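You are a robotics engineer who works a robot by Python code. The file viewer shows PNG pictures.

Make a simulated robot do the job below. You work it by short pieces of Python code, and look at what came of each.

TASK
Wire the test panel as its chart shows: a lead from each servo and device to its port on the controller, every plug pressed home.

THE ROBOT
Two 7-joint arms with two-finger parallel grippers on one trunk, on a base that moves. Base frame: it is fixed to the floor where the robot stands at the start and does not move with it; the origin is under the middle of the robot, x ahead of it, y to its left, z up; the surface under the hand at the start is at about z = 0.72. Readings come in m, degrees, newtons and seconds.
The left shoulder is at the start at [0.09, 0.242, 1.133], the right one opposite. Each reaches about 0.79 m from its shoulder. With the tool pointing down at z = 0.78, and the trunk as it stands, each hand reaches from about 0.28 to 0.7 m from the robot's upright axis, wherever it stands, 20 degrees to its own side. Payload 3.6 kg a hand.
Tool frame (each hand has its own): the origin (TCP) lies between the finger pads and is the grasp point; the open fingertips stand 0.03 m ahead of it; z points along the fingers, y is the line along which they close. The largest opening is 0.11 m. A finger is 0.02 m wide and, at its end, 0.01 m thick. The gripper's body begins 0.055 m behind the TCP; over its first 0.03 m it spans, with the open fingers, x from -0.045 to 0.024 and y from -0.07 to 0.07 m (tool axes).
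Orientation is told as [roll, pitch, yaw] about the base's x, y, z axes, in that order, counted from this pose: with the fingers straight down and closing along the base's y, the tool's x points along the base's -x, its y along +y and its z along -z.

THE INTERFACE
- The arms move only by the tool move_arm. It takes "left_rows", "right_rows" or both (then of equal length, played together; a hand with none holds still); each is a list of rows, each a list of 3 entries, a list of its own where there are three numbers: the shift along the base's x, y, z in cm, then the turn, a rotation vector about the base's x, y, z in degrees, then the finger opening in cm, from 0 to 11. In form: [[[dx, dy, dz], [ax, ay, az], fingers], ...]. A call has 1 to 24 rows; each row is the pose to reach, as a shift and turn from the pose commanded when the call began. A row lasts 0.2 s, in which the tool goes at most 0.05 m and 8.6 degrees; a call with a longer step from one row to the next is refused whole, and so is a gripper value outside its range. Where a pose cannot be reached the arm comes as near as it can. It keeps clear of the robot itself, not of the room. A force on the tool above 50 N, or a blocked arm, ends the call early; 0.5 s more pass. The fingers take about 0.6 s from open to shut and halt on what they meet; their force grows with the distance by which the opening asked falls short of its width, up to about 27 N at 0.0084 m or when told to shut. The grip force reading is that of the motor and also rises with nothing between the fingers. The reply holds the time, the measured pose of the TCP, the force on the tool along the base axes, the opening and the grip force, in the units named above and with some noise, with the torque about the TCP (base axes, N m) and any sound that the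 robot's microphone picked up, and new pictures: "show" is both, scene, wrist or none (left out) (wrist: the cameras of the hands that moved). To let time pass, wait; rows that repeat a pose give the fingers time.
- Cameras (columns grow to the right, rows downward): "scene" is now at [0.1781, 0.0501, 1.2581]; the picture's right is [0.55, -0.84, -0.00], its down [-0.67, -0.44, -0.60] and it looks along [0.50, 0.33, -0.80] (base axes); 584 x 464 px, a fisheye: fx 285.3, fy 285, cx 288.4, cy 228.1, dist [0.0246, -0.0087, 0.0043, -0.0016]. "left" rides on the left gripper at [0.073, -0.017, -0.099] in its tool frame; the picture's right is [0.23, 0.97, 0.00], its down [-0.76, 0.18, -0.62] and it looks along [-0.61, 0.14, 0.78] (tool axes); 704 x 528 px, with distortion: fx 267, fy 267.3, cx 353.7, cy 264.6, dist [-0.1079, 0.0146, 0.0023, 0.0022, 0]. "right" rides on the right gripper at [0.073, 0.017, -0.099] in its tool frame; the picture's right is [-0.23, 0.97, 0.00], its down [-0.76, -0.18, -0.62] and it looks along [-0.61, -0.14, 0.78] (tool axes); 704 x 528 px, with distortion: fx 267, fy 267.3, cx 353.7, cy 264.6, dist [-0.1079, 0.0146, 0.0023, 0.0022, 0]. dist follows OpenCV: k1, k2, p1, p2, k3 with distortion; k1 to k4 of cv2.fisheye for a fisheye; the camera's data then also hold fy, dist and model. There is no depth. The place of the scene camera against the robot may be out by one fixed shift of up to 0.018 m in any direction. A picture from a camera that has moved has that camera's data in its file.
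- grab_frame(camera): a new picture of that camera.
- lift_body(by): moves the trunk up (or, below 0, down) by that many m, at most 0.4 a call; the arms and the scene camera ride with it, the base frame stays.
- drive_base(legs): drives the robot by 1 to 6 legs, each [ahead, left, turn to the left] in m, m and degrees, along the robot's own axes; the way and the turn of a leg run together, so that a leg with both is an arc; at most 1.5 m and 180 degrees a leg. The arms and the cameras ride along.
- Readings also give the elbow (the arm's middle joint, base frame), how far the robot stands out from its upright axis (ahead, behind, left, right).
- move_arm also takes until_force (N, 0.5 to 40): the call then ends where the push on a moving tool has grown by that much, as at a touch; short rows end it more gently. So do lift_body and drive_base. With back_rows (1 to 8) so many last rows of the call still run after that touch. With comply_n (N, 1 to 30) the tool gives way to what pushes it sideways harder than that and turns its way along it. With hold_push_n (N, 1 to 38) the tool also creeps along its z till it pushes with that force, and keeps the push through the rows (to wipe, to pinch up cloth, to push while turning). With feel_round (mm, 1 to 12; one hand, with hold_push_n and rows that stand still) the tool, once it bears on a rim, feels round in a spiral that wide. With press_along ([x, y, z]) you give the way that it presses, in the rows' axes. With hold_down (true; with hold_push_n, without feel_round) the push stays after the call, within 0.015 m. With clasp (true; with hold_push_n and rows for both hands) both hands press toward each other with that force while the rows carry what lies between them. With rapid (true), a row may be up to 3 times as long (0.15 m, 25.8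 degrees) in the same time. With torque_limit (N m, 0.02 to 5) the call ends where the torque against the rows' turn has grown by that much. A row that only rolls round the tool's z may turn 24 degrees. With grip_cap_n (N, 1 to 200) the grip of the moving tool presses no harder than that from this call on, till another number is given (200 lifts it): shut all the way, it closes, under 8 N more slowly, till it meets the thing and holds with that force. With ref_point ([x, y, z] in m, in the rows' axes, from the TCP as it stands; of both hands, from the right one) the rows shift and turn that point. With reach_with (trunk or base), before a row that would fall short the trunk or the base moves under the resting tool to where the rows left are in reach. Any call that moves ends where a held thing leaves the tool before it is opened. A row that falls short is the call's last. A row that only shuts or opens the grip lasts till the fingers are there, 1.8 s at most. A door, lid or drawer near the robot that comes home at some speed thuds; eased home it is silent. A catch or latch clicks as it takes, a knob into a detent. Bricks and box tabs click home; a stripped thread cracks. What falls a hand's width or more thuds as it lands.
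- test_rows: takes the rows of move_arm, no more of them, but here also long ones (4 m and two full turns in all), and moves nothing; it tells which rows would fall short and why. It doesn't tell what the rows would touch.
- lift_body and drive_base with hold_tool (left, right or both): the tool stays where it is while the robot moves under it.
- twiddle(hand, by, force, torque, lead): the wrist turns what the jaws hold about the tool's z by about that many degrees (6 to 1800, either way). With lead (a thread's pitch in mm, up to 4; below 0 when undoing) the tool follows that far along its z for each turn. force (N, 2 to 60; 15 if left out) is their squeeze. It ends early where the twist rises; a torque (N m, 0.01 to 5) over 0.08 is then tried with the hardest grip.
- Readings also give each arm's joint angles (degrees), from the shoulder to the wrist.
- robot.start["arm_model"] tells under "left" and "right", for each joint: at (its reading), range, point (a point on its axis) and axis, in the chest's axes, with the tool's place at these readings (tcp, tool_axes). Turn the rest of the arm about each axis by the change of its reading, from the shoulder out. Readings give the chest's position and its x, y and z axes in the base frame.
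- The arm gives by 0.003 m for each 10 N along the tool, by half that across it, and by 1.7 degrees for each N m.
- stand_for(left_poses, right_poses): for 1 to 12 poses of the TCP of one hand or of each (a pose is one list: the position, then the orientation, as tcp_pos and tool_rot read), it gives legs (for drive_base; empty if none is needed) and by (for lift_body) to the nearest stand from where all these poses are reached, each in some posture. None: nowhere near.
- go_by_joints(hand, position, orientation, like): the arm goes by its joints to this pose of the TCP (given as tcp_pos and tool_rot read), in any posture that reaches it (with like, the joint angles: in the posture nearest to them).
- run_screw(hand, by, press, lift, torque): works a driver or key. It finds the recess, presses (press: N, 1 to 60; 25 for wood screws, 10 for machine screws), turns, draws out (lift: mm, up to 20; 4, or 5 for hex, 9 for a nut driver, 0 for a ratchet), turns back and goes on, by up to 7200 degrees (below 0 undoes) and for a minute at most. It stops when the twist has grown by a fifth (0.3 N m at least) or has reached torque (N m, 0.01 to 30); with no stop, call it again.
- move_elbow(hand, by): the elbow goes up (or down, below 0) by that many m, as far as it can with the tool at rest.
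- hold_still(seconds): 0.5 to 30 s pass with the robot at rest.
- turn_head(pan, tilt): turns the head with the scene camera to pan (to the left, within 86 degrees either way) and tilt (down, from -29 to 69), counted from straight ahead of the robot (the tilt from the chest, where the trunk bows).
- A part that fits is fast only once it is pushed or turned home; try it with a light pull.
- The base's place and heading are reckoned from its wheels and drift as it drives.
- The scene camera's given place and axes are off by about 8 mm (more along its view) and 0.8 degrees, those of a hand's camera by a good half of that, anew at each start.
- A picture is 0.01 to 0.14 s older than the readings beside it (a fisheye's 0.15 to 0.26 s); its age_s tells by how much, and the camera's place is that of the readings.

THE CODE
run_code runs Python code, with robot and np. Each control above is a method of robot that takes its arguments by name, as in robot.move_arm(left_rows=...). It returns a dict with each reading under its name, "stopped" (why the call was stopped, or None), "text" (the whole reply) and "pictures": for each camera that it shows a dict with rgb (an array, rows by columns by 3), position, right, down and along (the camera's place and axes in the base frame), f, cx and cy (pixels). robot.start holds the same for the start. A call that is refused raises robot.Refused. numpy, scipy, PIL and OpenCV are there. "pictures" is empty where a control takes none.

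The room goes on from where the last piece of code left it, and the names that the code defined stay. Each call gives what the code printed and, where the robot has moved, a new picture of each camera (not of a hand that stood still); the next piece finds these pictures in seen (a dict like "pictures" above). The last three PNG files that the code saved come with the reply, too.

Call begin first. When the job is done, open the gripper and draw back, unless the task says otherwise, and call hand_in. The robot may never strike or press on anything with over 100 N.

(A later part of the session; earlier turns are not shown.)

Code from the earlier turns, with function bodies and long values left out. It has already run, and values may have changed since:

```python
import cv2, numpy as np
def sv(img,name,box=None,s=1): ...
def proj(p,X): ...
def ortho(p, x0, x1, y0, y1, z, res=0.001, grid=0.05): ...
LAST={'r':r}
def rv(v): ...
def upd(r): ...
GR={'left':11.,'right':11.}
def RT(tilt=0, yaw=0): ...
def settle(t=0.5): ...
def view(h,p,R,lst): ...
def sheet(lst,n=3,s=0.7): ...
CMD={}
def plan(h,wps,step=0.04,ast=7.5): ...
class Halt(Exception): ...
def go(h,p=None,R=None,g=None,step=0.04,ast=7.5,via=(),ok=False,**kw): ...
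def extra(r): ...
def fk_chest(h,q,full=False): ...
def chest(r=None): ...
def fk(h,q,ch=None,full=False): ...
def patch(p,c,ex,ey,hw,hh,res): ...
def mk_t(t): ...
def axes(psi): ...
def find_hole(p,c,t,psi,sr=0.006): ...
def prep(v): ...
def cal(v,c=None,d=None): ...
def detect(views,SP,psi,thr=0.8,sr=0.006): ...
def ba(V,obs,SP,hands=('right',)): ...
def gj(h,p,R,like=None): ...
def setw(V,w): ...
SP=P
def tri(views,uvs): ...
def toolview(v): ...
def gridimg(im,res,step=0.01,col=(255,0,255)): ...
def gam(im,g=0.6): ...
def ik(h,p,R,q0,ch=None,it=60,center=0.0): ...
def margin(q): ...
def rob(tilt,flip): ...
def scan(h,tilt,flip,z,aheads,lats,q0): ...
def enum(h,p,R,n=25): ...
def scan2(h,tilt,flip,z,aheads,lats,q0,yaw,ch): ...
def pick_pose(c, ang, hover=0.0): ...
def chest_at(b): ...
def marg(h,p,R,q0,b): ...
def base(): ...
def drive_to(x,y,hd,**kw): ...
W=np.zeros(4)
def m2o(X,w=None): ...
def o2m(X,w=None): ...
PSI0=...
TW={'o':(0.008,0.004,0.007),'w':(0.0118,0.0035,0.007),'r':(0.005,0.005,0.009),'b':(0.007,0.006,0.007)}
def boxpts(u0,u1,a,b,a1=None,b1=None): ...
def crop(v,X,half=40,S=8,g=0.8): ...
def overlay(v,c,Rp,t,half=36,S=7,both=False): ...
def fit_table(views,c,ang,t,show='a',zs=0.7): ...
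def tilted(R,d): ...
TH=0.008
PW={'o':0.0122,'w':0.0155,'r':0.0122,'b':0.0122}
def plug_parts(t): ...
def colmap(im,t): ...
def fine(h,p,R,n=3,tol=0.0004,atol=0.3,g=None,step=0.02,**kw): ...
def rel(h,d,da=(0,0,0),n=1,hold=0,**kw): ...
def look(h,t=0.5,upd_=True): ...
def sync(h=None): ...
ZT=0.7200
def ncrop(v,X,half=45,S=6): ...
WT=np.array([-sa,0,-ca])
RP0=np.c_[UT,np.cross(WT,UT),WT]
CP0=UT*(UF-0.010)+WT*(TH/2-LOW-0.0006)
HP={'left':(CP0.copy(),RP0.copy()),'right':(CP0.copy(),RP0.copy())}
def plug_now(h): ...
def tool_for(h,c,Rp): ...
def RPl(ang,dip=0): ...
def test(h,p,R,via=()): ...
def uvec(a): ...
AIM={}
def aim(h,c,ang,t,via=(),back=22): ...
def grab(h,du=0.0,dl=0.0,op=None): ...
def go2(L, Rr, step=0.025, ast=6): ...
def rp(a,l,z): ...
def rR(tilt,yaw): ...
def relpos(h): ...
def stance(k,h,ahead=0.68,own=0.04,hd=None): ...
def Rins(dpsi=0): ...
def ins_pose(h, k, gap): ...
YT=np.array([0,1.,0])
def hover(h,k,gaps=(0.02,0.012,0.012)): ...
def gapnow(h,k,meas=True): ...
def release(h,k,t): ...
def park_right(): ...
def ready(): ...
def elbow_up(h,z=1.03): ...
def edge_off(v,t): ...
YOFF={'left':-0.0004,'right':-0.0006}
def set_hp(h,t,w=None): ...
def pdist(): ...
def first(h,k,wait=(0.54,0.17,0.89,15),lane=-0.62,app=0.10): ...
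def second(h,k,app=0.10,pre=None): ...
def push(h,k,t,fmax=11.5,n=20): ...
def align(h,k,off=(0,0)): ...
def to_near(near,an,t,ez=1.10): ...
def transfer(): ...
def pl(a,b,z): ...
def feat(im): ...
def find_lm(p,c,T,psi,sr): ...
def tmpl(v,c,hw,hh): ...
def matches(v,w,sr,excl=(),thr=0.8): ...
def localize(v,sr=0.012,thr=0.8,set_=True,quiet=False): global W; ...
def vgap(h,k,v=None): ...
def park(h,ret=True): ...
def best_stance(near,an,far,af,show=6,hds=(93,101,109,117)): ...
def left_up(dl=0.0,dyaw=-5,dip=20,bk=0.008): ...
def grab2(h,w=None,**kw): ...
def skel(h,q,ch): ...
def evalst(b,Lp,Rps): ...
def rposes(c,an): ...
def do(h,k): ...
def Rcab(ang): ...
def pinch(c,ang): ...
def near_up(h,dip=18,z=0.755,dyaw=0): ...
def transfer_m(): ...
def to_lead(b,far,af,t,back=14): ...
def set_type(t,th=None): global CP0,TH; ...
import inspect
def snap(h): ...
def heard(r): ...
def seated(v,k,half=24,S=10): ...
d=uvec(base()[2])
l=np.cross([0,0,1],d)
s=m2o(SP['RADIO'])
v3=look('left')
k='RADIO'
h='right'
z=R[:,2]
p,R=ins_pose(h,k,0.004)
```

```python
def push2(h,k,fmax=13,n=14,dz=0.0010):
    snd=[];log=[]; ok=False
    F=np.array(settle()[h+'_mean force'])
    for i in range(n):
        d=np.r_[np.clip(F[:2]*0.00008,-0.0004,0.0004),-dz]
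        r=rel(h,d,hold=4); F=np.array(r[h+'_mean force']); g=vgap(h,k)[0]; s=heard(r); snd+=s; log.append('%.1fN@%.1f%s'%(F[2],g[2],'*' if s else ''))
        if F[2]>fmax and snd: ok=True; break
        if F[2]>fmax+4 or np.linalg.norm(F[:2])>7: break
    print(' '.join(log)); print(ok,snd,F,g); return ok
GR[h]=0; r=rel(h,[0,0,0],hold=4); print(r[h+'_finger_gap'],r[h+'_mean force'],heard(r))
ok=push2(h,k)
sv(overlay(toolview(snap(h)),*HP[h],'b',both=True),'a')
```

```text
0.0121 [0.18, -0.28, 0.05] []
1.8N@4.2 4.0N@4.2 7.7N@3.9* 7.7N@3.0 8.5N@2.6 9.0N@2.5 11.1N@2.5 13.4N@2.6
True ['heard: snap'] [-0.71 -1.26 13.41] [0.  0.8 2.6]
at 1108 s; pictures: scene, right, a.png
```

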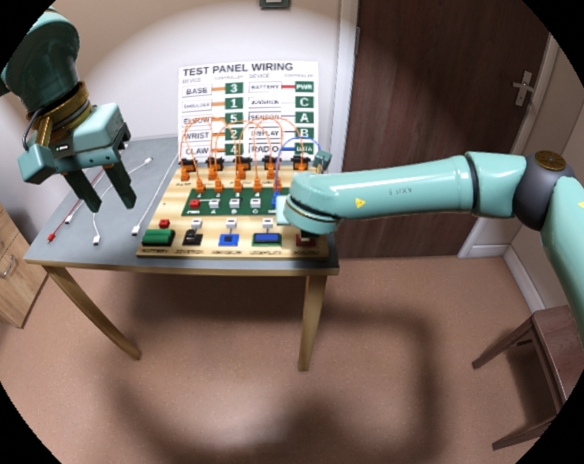

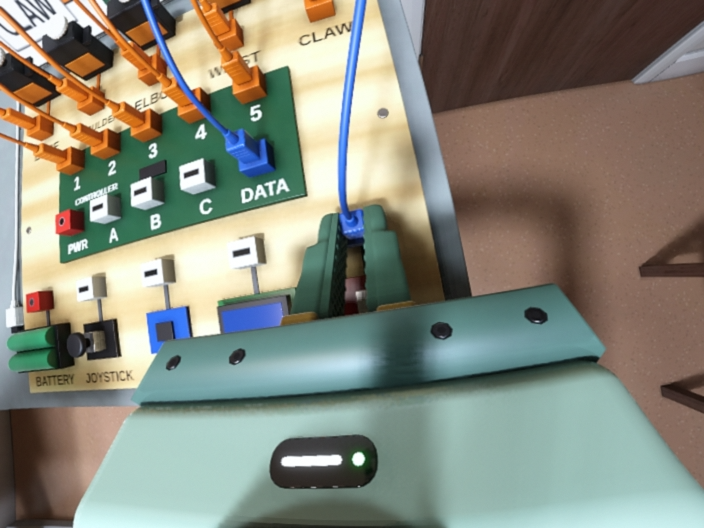

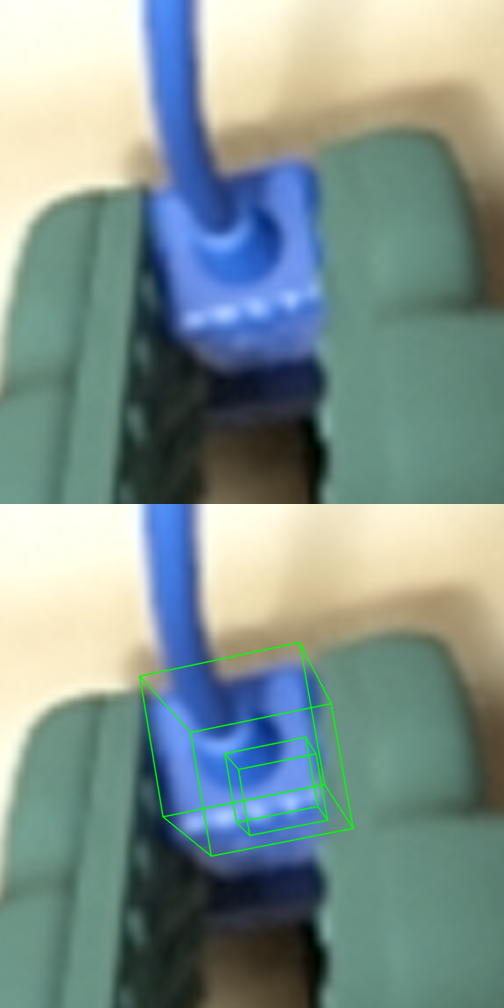

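```python
release('right','RADIO','b'); park('right')
go('right',rp(0.42,-0.30,1.0),rR(-10,180))
d=uvec(base()[2]); l=np.cross([0,0,1],d)
s=m2o(SP['RADIO']); p=s*[1,1,0]-0.06*d+0.015*l+[0,0,0.80]
go('left',p-0.03*d+[0,0,0.06],rR(48,0),g=7,step=0.03)
go('left',p,rR(50,0),step=0.012,until_force=4); v3=look('left')
def upr(v,k,half=26,S=8):
    im=crop(v,m2o(SP[k])+[0,0,0.004],half,S)[0]
    return im[::-1,::-1] if v['down'][2]>0 else im
a=np.hstack([upr(v3,k) for k in ('DATA','RADIO')]); sv(a,'a')
go('left',p-0.04*d+[0,0,0.04],step=0.02)
s=m2o([0.905,0.11,0.82])
print(test('left',s,rR(50,0)))
```

```text
unloaded [0.32, -0.82, 2.02]
open 0.0219 [0.05, -0.47, 0.49] 0.0]
0.0]
every row is in reach
at 1128 s; pictures: scene, right, left, a.png
```

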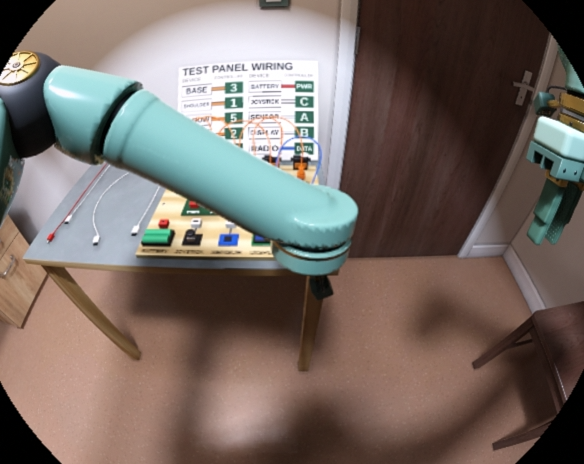

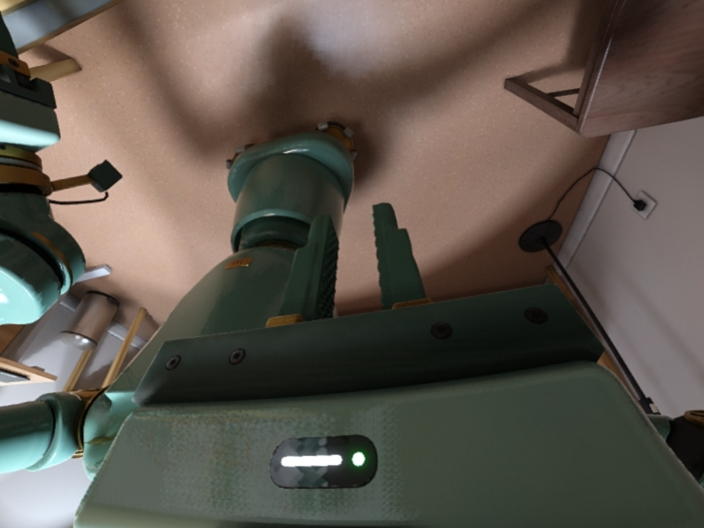

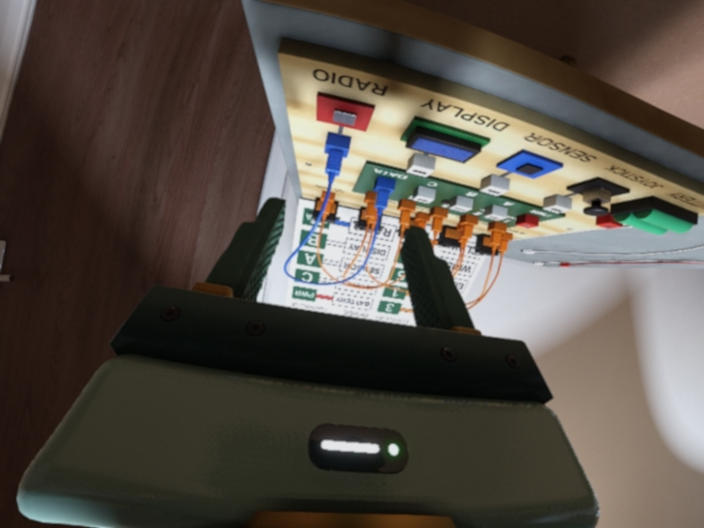

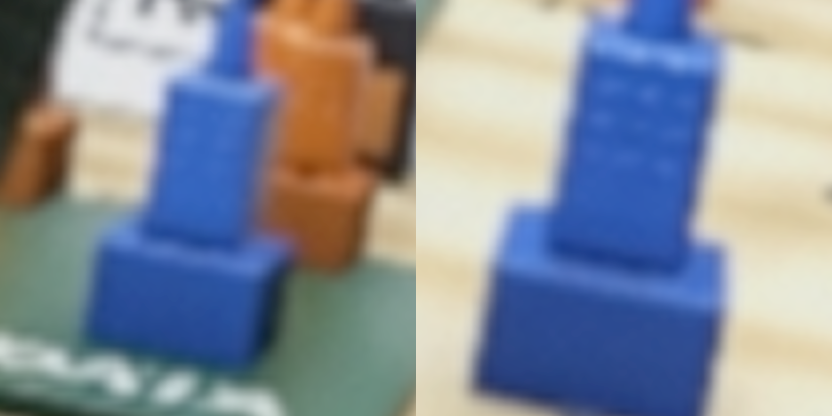

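```python
go('left',m2o([0.895,-0.04,0.85]),rR(50,0),g=0.5,step=0.025)
go('left',m2o([0.905,0.115,0.822]),step=0.012,until_force=4); v4=look('left')
go('left',m2o([0.86,0.12,0.832]),step=0.012,until_force=4); v5=look('left')
ks=['1','2','3','4','5']; k2=['BASE','SHOULDER','ELBOW','WRIST','CLAW']
sv(np.vstack([np.hstack([upr(v,k,22,7) for k in kk]) for v in (v4,v5) for kk in (ks,k2)]),'a')
sv(v4['rgb'][::-1,::-1].copy(),'b')
```

```text
at 1140 s; pictures: scene, left, a.png, b.png
```

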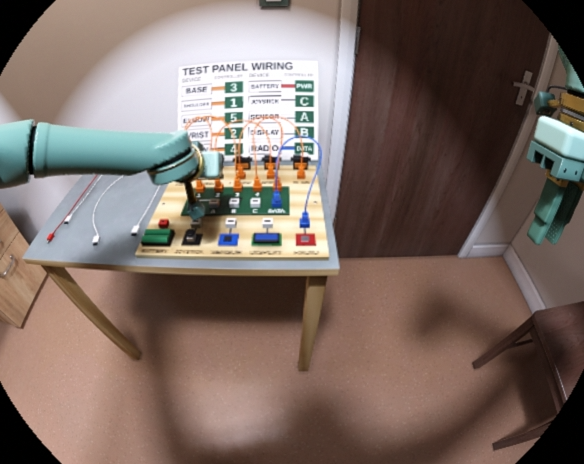

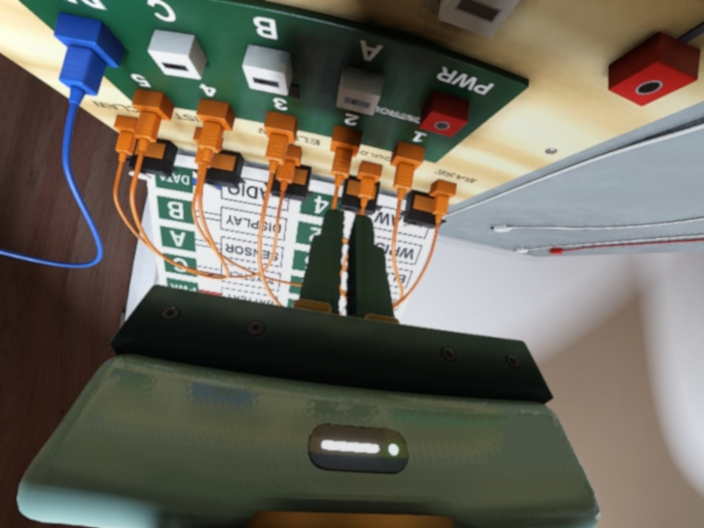

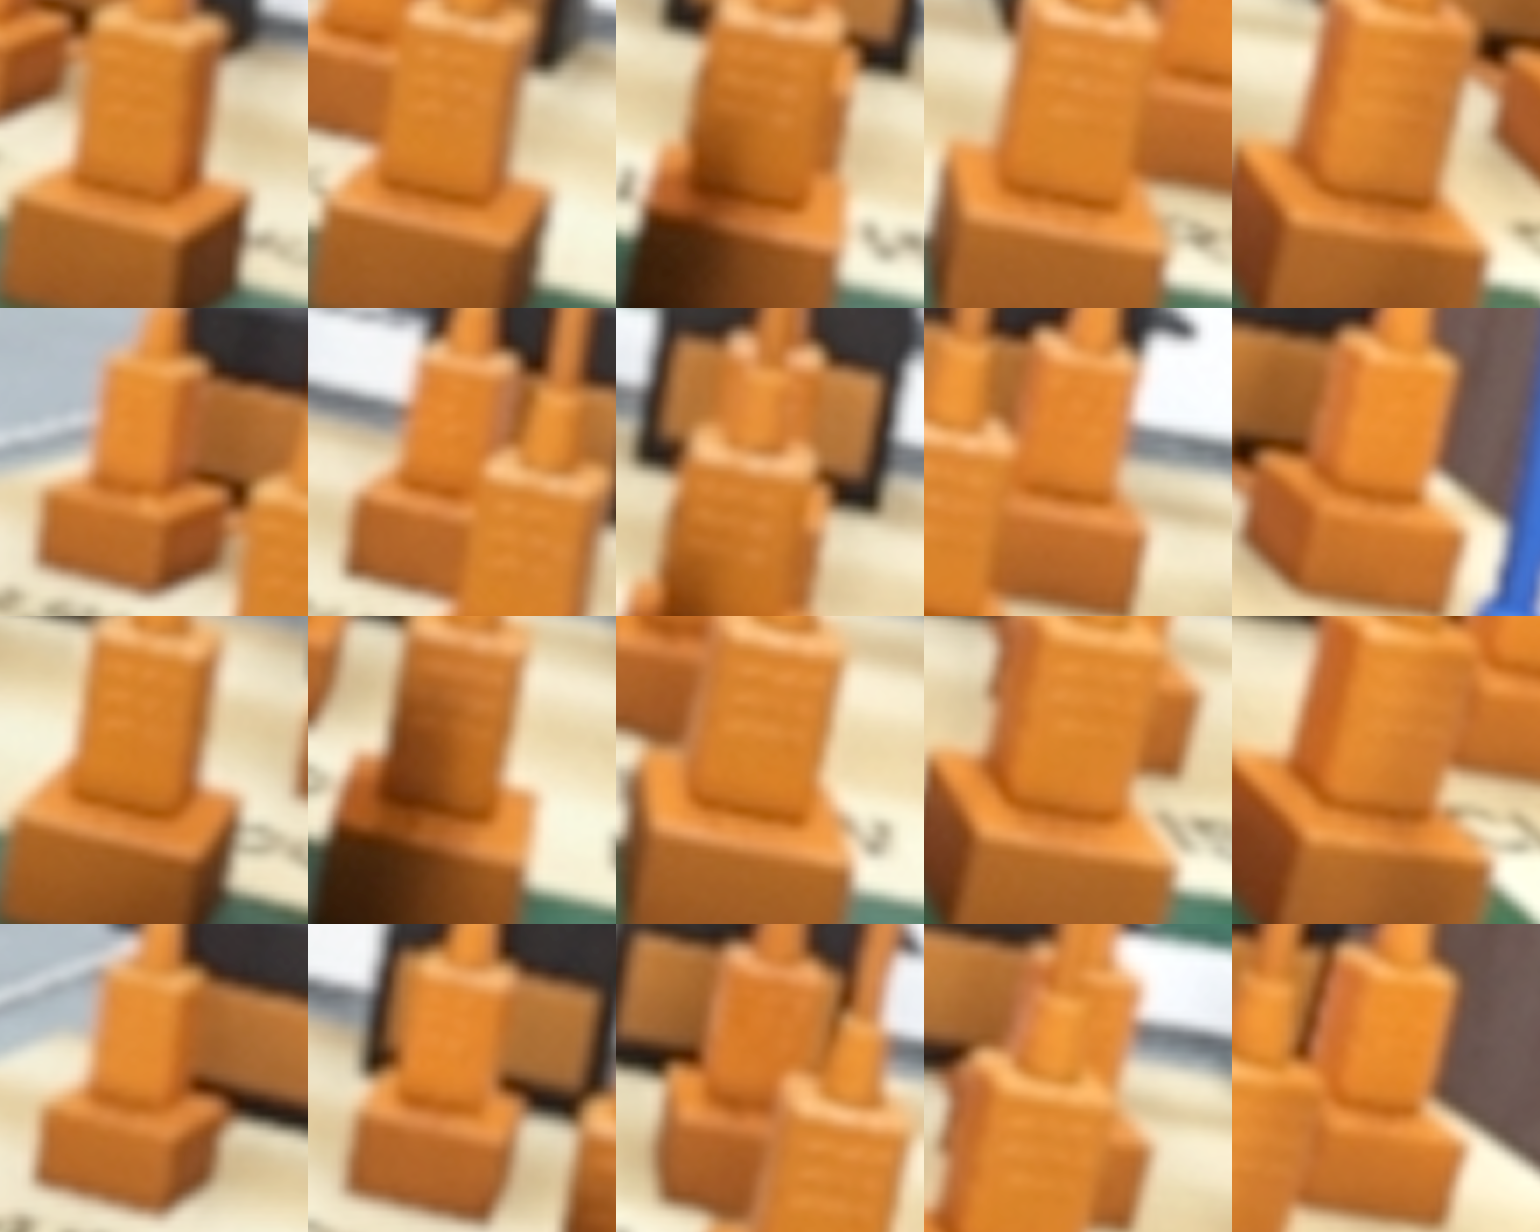

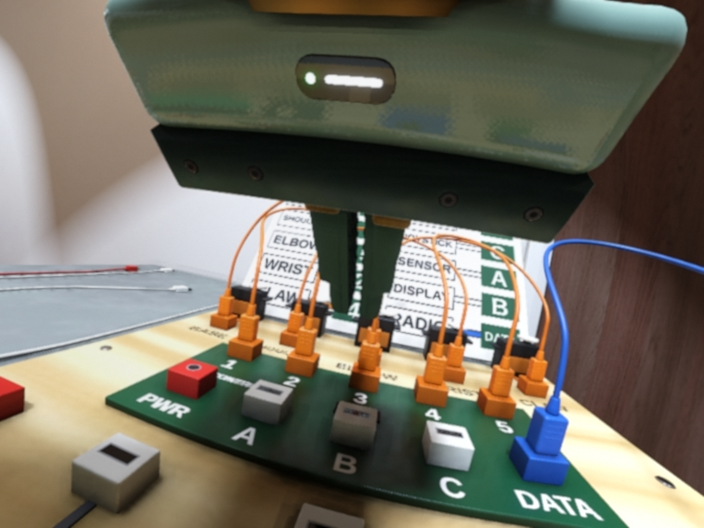

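```python
go('left',CMD['left'][0]-0.12*d+[0,0,0.04],step=0.02,until_force=4)
go('left',rp(0.52,0.18,0.97),rR(10,5),g=4.5)
go2([(rp(0.52,0.20,0.97),rR(5,90)),(rp(0.48,0.18,0.97),rR(0,180)),(rp(0.43,0.12,0.93),rR(-10,180))],[(rp(0.46,-0.28,1.0),rR(0,-95)),(rp(0.42,-0.30,1.0),rR(0,-20)),(rp(0.42,-0.30,1.0),rR(0,-20))],step=0.04,ast=8)
set_type('w')
b=m2o([0.709,-0.33,0]); drive_to(b[0],base()[1],91+W[3]); drive_to(b[0],b[1],91+W[3])
v=look('left'); localize(v); print(LAST['r'].get('chest position'),[k for k in LAST['r'] if 'chest' in k])
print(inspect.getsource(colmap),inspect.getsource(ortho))
```

```text
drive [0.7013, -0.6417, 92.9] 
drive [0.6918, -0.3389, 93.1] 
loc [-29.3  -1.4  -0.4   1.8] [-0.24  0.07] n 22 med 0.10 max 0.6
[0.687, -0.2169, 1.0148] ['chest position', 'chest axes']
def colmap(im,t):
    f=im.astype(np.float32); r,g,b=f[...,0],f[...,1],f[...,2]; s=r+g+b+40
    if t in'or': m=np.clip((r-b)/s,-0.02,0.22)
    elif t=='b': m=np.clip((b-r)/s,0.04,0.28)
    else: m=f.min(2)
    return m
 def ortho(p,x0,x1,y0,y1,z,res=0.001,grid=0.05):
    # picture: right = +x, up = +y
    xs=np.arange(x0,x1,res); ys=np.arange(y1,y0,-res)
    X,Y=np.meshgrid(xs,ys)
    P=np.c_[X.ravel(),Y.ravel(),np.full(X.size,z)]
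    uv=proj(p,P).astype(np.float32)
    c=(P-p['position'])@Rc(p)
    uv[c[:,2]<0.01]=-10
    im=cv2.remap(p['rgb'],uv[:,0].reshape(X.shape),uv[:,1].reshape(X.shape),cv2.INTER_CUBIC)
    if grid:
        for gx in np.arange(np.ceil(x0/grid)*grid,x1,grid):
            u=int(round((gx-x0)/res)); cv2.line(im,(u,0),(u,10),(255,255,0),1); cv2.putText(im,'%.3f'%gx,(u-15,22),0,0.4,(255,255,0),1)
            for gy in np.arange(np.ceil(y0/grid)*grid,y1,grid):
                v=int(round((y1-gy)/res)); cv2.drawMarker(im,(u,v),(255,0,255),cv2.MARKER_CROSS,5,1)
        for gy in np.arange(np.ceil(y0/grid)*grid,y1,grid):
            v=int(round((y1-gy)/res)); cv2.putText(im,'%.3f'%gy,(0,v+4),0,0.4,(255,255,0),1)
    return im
at 1162 s; pictures: scene, right, left
```

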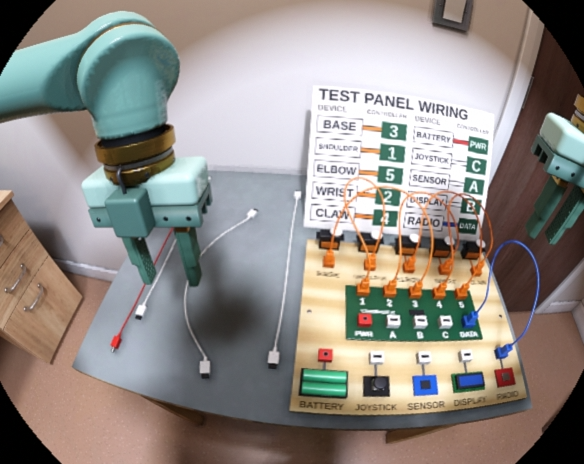

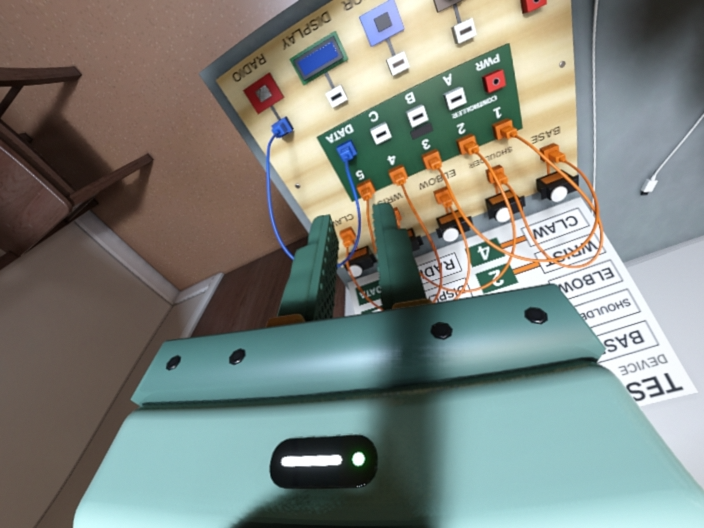

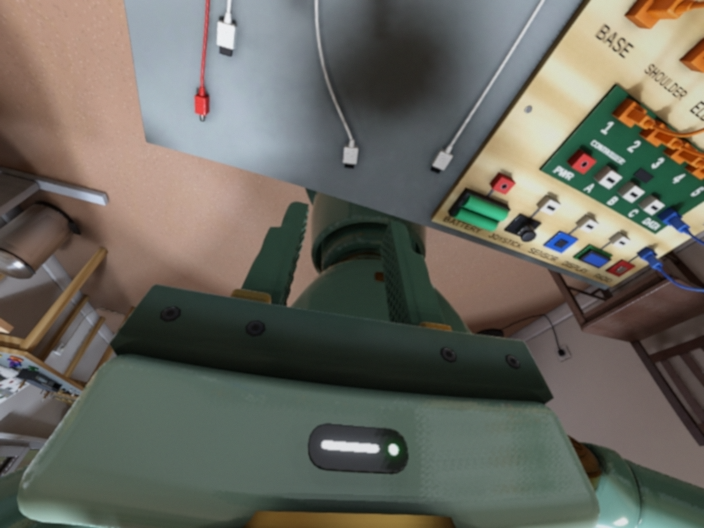

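```python
c=m2o([0.679,0.069,0])[:2]; an=-95+W[3]
X,a=aim('left',c,an,'w')
v=AIM['left'][3][0]
sv(np.hstack([ortho(v,c[0]-0.05,c[0]+0.07,c[1]-0.05,c[1]+0.09,z,0.00025,0.01) for z in (0.724,0.734)]),'b')
```

```text
plug [0.6547 0.0619 0.7239] ang -93.8 score 0.843
plug [0.6543 0.0605 0.7242] ang -93.8 score 0.695
[112.2, 5.0, -114.1, 79.2, -76.6, 111.3, 20.5]
at 1167 s; pictures: scene, left, a.png, b.png
```

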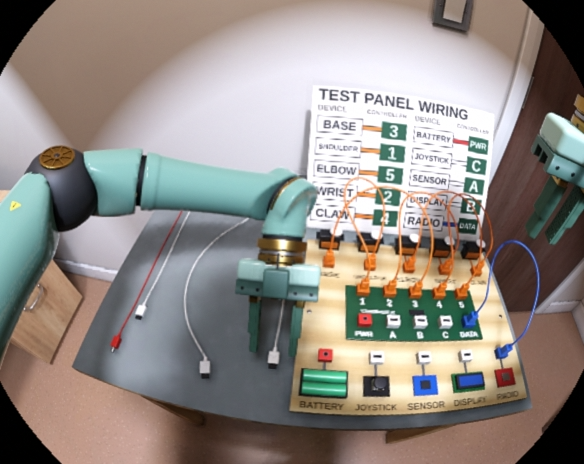

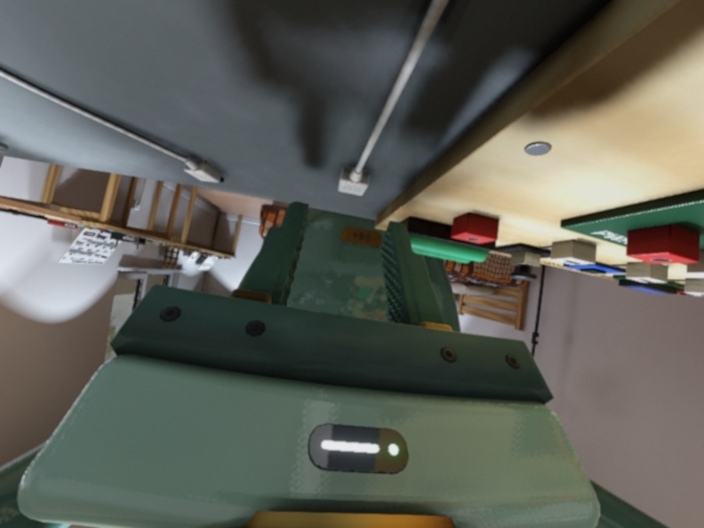

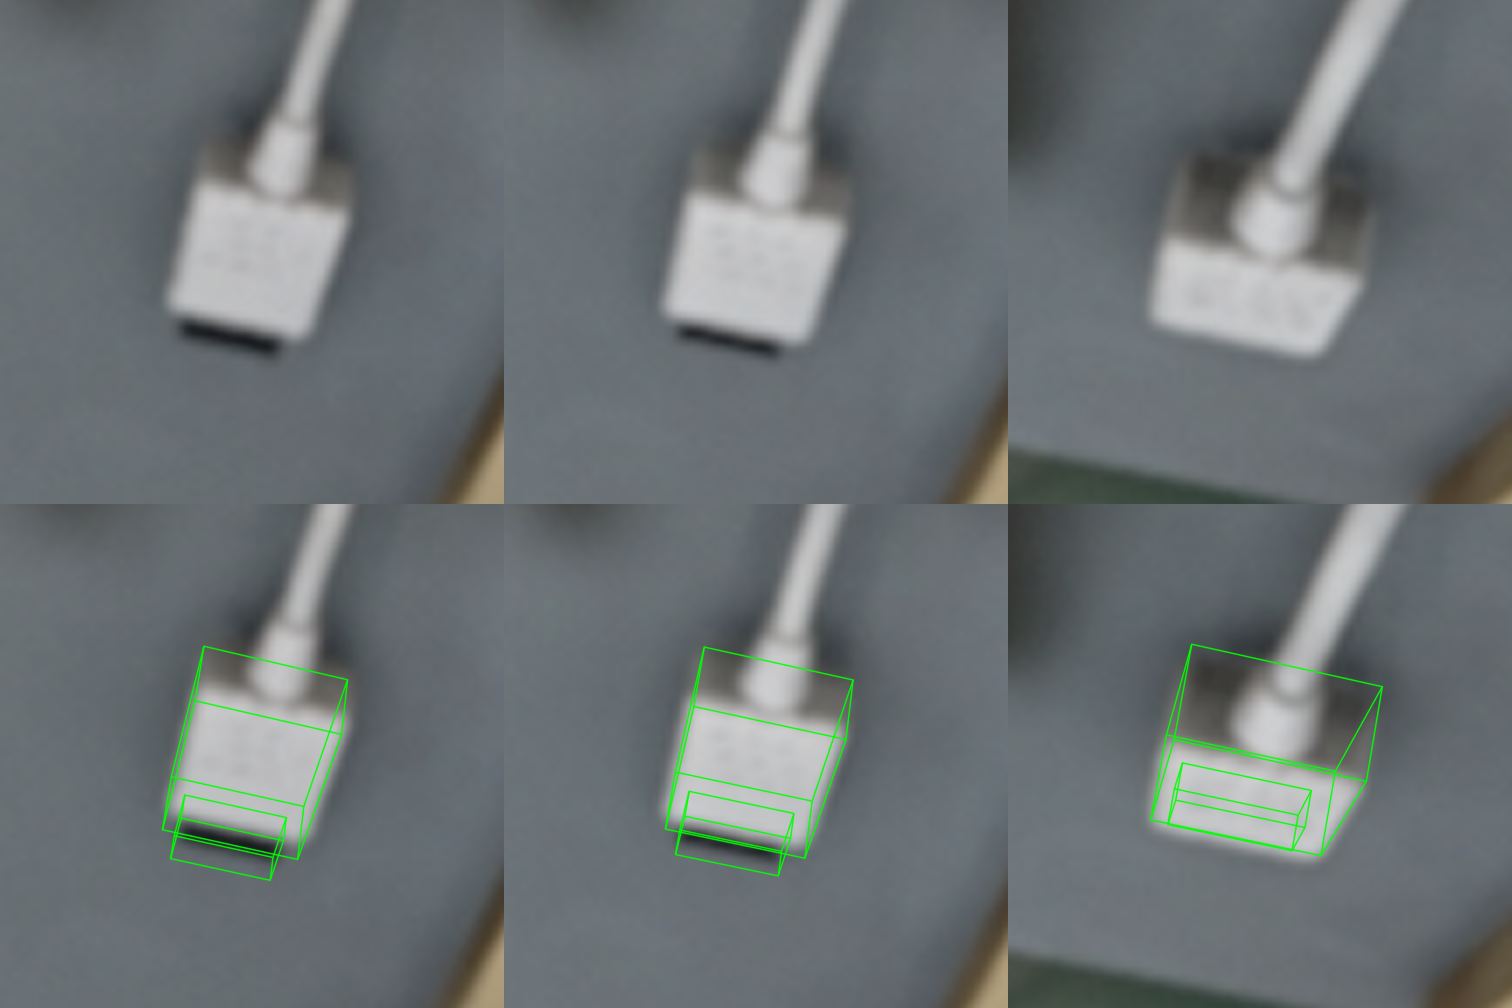

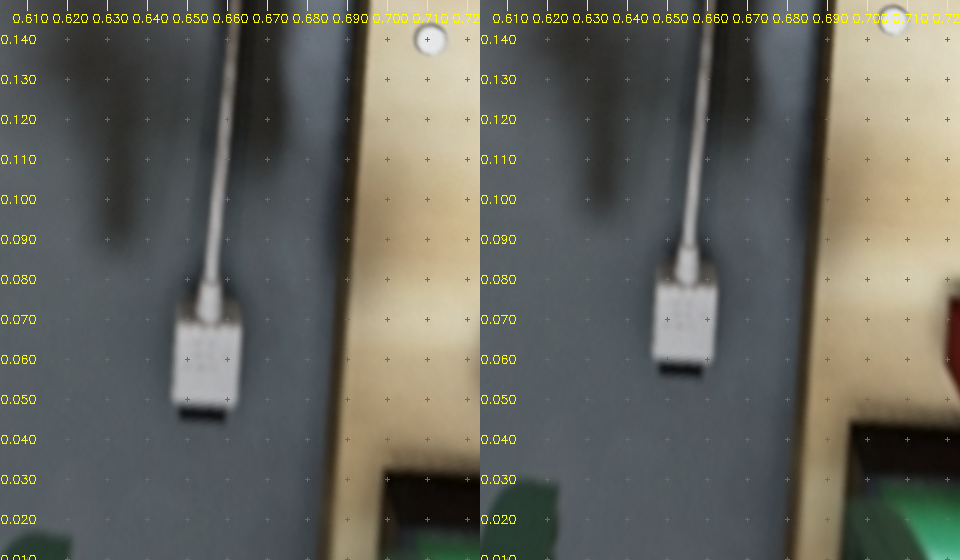

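```python
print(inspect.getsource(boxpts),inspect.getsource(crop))
from scipy.optimize import minimize
def faces_of(P,cam):
    c=P.mean(0); out=[]
    from scipy.spatial import ConvexHull
    H=ConvexHull(P); G={}
    for s,e in zip(H.simplices,H.equations): G.setdefault(tuple(np.round(e[:3],3)),set()).update(s)
    return [(np.array(n),sorted(i)) for n,i in G.items()]
def cone(u0,u1,r0,r1,n=10):
    a=np.arange(n)*2*np.pi/n
    return np.vstack([np.c_[np.full(n,u),r*np.cos(a),r*np.sin(a)] for u,r in ((u0,r0),(u1,r1))])
def rend_parts(v,M,X,Rp,t,th,S,half,L=0.02,pw=None):
    N=2*half*S; pw=pw or PW[t]; cam=(v['position']-X)@Rp; lay=[]
    tip=boxpts(L/2,L/2+TW[t][2],TW[t][0],TW[t][1]); lay.append((0,tip))
    B=np.array([[u,y,w] for u in (-L/2,L/2) for y in (-pw/2,pw/2) for w in (-th/2,th/2)])
    lay.append((1,B)); lay.append((2,B[B[:,0]<0])); lay.append((3,B[B[:,2]>0]))
    lay.append((4,cone(-L/2-0.007,-L/2,0.002,0.003)))
    ms=np.zeros((5,N,N),np.float32)
    for i,P in lay:
        im=np.zeros((N,N),np.uint8); uv=proj(v,P@Rp.T+X)@M[:,:2].T+M[:,2]
        cv2.fillConvexPoly(im,cv2.convexHull(np.int32(uv*256)),255,cv2.LINE_AA,8)
        a=im.astype(np.float32)/255; ms*=(1-a); ms[i]+=a
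    return ms
def fit2(views,X,a,t,free_th=False,show='a'):
    S=4; half=30; D=[]; X0=np.array([X[0],X[1],ZT])
    for v in views:
        im,M=crop(v,X,half,S,1.0); ms=rend_parts(v,M,X,rv([0,0,a]),t,TH,S,half)
        wt=cv2.dilate((ms.sum(0)>0.5).astype(np.uint8),np.ones((25,25),np.uint8))>0
        cb=np.zeros(wt.shape,np.uint8); uv=proj(v,cone(-0.04,-0.016,0.004,0.003)@rv([0,0,a]).T+X)@M[:,:2].T+M[:,2]
        cv2.fillConvexPoly(cb,cv2.convexHull(np.int32(uv)),1); wt&=cb==0
        yy,xx=np.nonzero(wt); D.append((v,M,wt,im[wt].astype(float),np.c_[np.ones(len(xx)),xx/100,yy/100]))
    def un(x):
        th=TH+(x[4]/1000 if free_th else 0)
        return X0+[x[0]/1000,x[1]/1000,th/2+x[2]/1000],a+x[3]*3,th
    def f(x):
        Xc,ac,th=un(x); s=0
        for v,M,wt,y,bg in D:
            ms=rend_parts(v,M,Xc,rv([0,0,ac]),t,th,S,half)
            A=np.c_[np.array([cv2.GaussianBlur(m,(0,0),S*0.9)[wt] for m in ms]).T,bg]
            c=np.linalg.solve(A.T@A+1e-3*np.eye(8),A.T@y); s+=((A@c-y)**2).sum()/((y-y.mean(0))**2).sum()
        return s/len(D)+0.001*(x[2]/0.3)**2
    n=5 if free_th else 4; x=np.zeros(n)
    for it in range(2):
        o=minimize(f,x,method='Nelder-Mead',options=dict(initial_simplex=np.vstack([x,x+np.eye(n)]),xatol=0.04,fatol=1e-4)); x=o.x
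    Xc,ac,th=un(x); print('fit2',Xc,'ang %.1f th %.4f res %.3f'%(ac,th,o.fun),x)
    if show: sv(np.hstack([overlay(v,Xc,rv([0,0,ac]),t,both=True) for v in views]),show)
    return Xc,ac
vs=AIM['left'][3]
fit2(vs,X,a,'w',True); X2,a2=fit2(vs,X,a,'w')
```

```text
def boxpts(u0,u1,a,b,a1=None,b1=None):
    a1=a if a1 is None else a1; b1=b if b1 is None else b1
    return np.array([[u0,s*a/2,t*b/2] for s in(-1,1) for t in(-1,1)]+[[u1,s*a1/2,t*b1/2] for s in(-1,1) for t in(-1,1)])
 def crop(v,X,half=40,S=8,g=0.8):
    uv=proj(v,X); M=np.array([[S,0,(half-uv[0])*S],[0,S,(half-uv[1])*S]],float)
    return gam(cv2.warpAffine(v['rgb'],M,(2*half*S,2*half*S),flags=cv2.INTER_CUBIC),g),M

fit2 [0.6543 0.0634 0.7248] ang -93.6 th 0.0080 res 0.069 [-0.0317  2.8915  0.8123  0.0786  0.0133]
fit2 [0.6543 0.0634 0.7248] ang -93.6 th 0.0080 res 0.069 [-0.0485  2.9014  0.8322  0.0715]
at 1167 s; pictures: a.png
```

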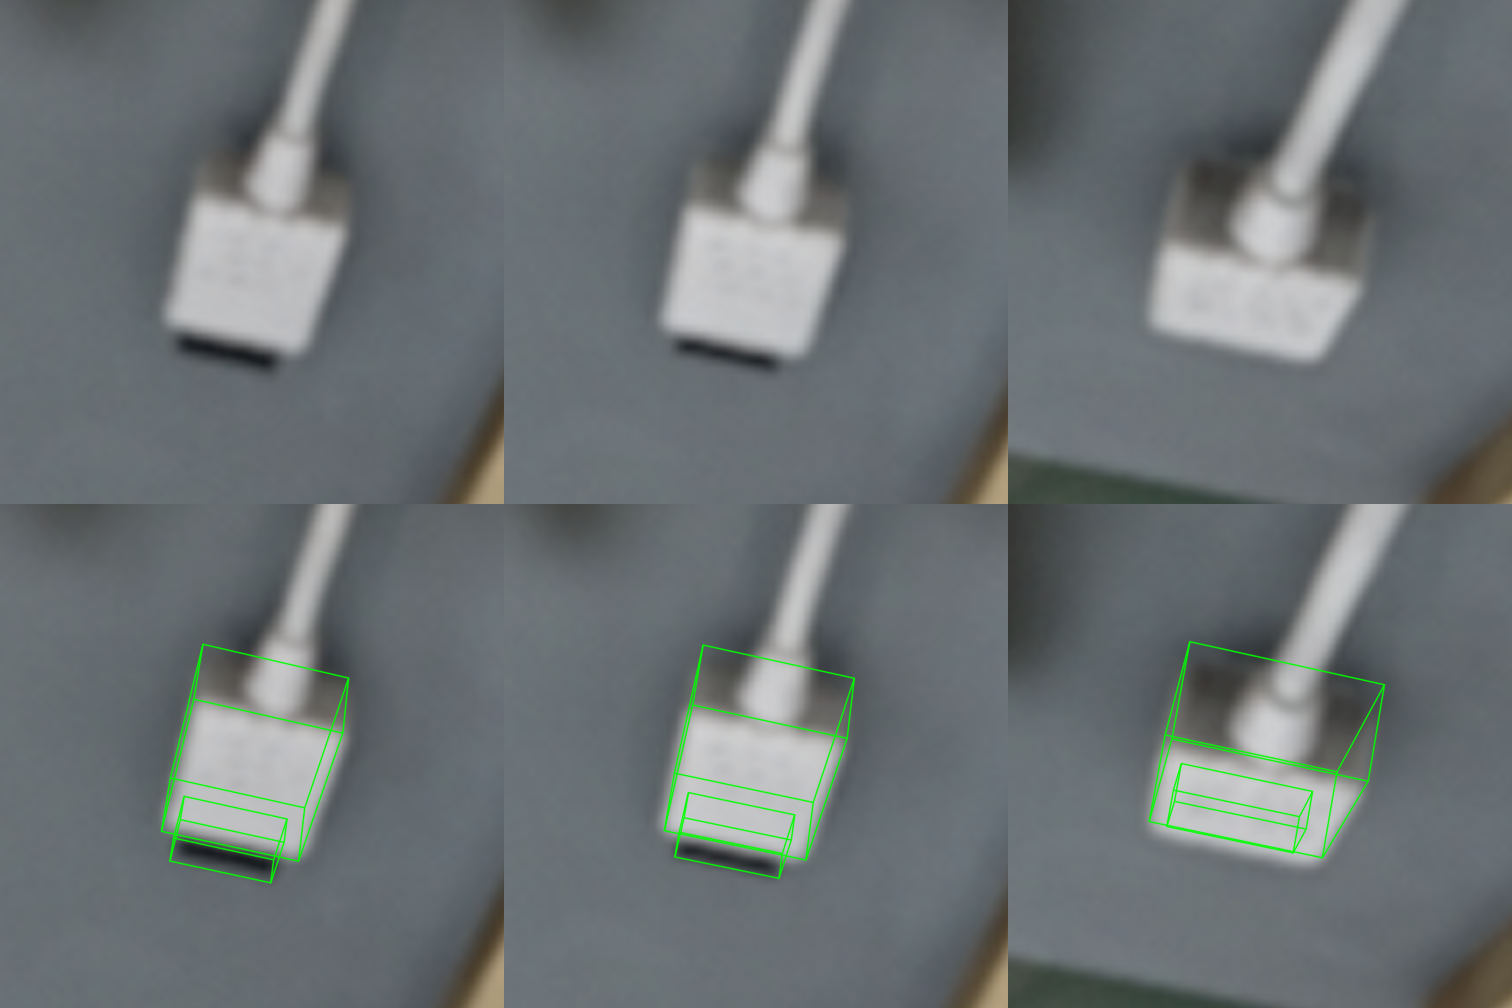

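```python
AIM['left']=(X2,a2,'w',vs)
aim0=aim
def aim(h,c,ang,t,via=(),back=22):
    X,a=aim0(h,c,ang,t,via,back); vs=AIM[h][3]
    X,a=fit2(vs,X,a,t); AIM[h]=(X,a,t,vs); return X,a
grab2('left',du=0.0)
```

```text
STOPPED: stopped in row 5 (left hand): the force on the tool changed by as much as was asked; the commanded pose now lies on the row's line, as far along as the tool got
touch dz -0.5 mm [-0.45, 0.04, 0.79]
gap 0.015 27.4 [-0.7, -0.6, 0.1]
[-0.05  0.85  1.05  1.2 ]
hp left [np.float64(1.05), np.float64(1.2)] 0.95
at 1175 s; pictures: scene, left, b.png
```

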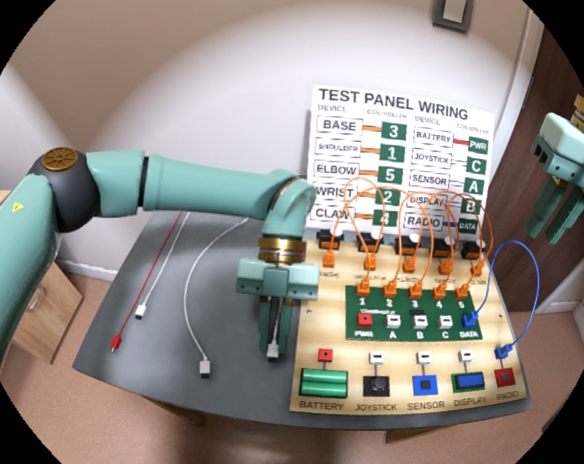

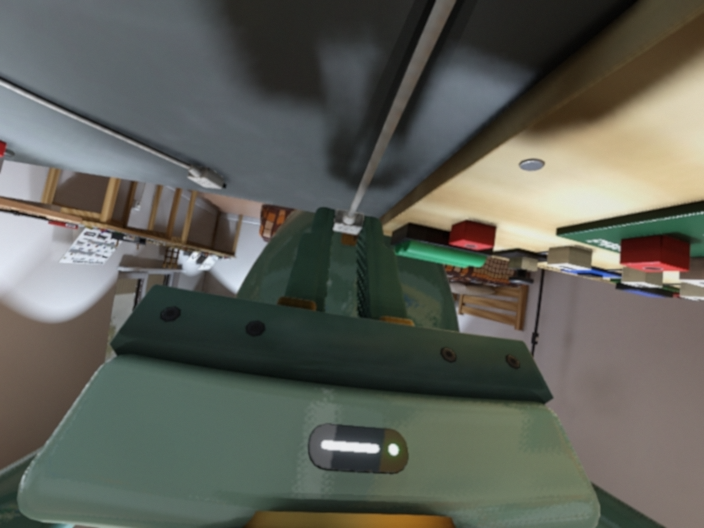

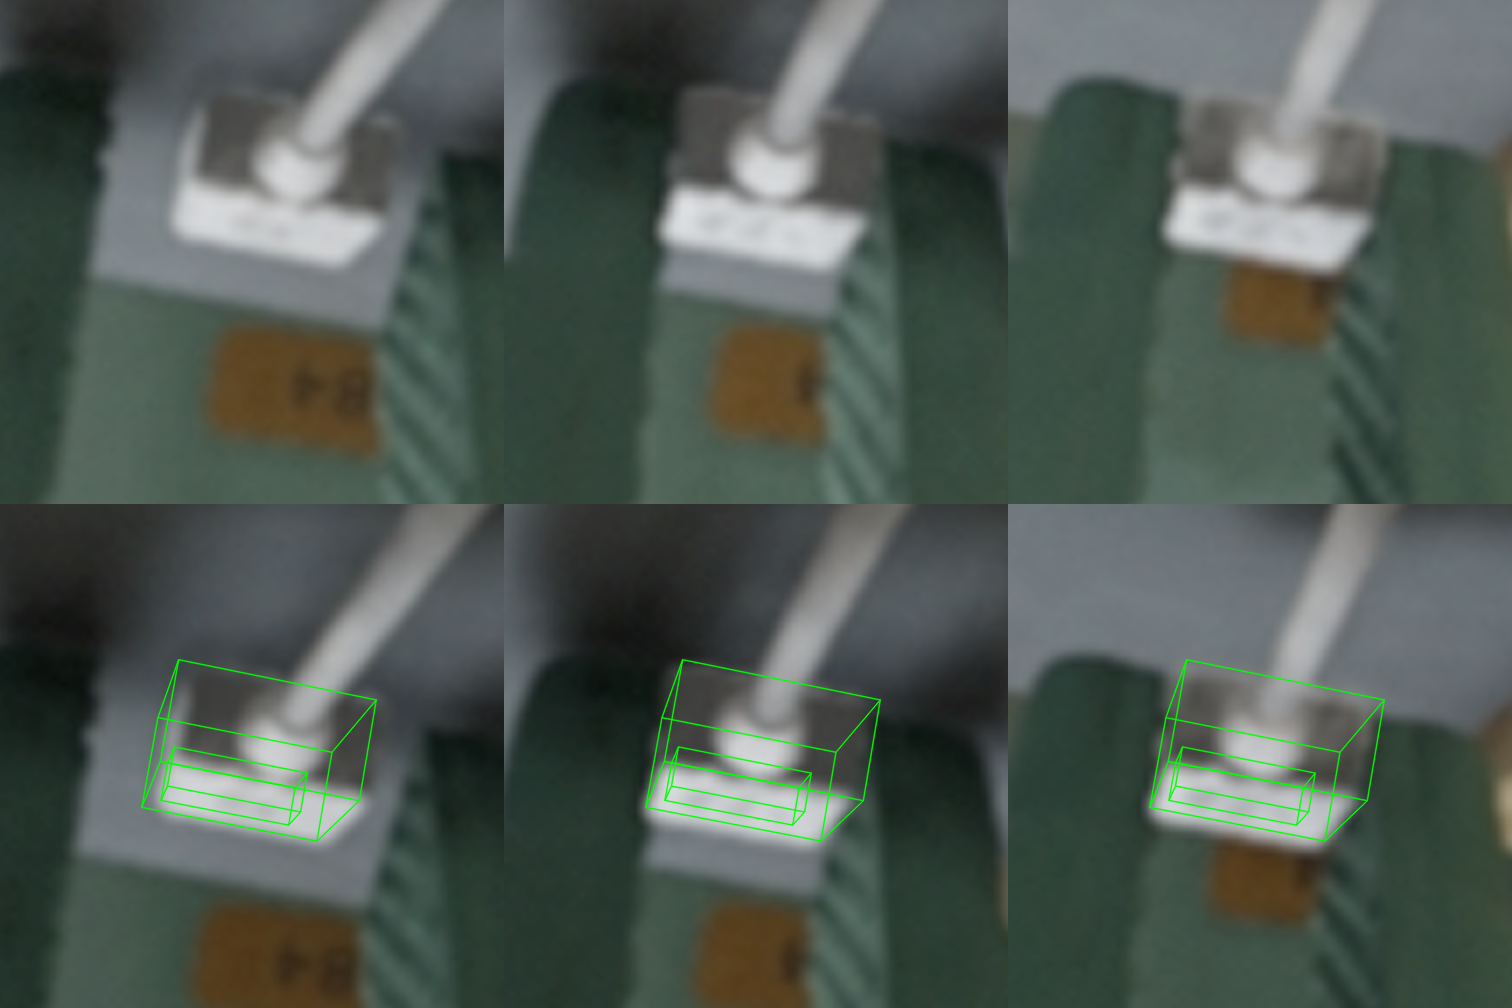

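```python
set_hp('left','w',0.5)
near_up('left',10,0.752,-4)
r=upd(robot.drive_base(legs=[[-0.04,0.07,0],[-0.17,0.0,0]])); print(extra(r)); settle(); sync()
v=snap('scene'); print(base(),relpos('left'))
sv(ortho(v,0.45,0.85,-0.1,0.5,0.724,0.0007,0.05),'a')
```

```text
hp left [np.float64(1.05), np.float64(1.2)] 0.5

[ 0.6374 -0.557  93.5   ] [0.4211 0.017  0.7799]
at 1179 s; pictures: scene, right, left, a.png
```

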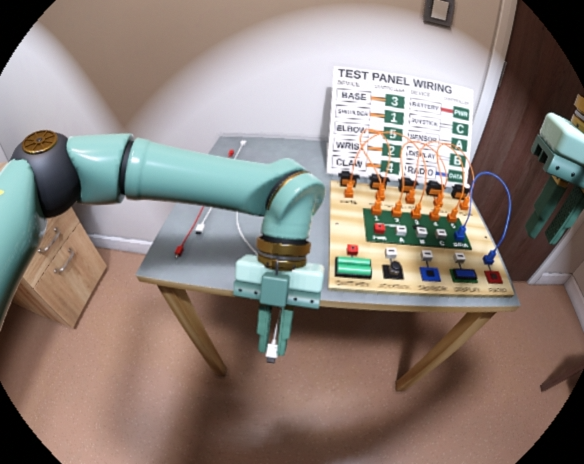

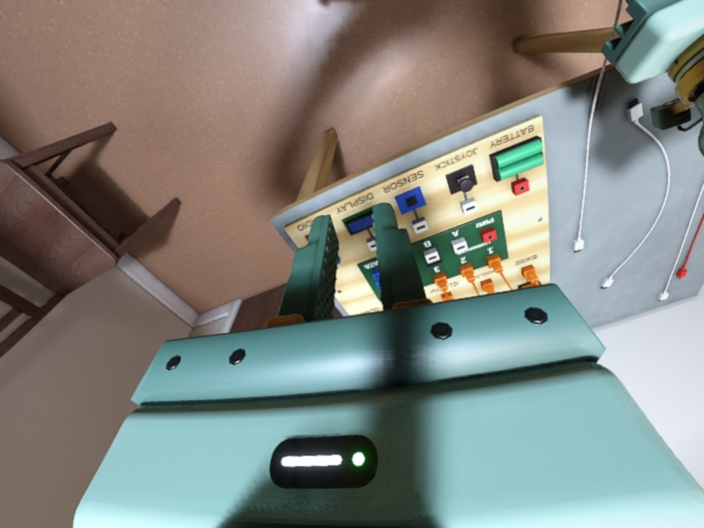

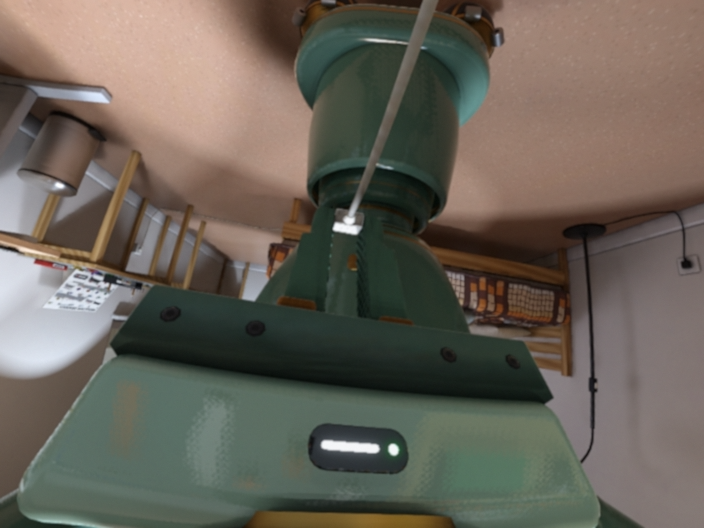

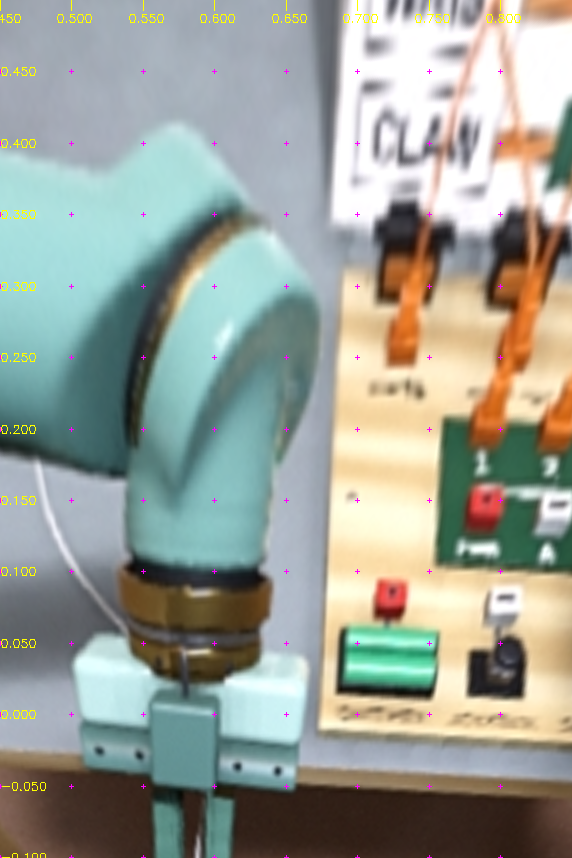

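```python
v=look('right'); localize(v)
sv(ortho(v,0.45,0.85,-0.1,0.45,0.724,0.0007,0.05),'a')
print(plug_now('left')[0], W)
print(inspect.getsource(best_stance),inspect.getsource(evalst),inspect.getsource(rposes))
```

```text
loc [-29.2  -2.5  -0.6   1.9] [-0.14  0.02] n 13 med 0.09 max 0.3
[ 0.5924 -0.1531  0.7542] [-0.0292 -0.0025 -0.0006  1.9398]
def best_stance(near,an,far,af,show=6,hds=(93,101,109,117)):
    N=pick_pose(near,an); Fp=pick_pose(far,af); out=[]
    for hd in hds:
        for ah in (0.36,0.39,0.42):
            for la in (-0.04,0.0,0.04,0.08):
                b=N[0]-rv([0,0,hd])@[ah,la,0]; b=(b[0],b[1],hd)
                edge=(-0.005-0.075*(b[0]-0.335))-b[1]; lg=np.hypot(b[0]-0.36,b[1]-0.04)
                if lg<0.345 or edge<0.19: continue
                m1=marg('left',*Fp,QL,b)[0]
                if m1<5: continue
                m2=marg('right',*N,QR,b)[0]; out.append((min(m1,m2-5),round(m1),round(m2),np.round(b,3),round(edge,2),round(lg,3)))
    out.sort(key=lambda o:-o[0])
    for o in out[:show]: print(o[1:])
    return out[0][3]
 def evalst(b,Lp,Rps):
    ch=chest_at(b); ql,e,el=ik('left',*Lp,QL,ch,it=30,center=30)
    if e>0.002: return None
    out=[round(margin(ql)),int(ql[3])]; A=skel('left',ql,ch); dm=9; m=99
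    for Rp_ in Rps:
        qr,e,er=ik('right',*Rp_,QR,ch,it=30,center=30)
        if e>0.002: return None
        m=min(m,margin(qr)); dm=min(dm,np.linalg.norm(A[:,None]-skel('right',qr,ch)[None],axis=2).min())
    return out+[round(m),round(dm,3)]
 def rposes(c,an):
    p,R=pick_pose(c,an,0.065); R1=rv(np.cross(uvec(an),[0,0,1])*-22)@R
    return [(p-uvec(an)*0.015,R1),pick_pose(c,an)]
at 1179 s; pictures: scene, a.png
```

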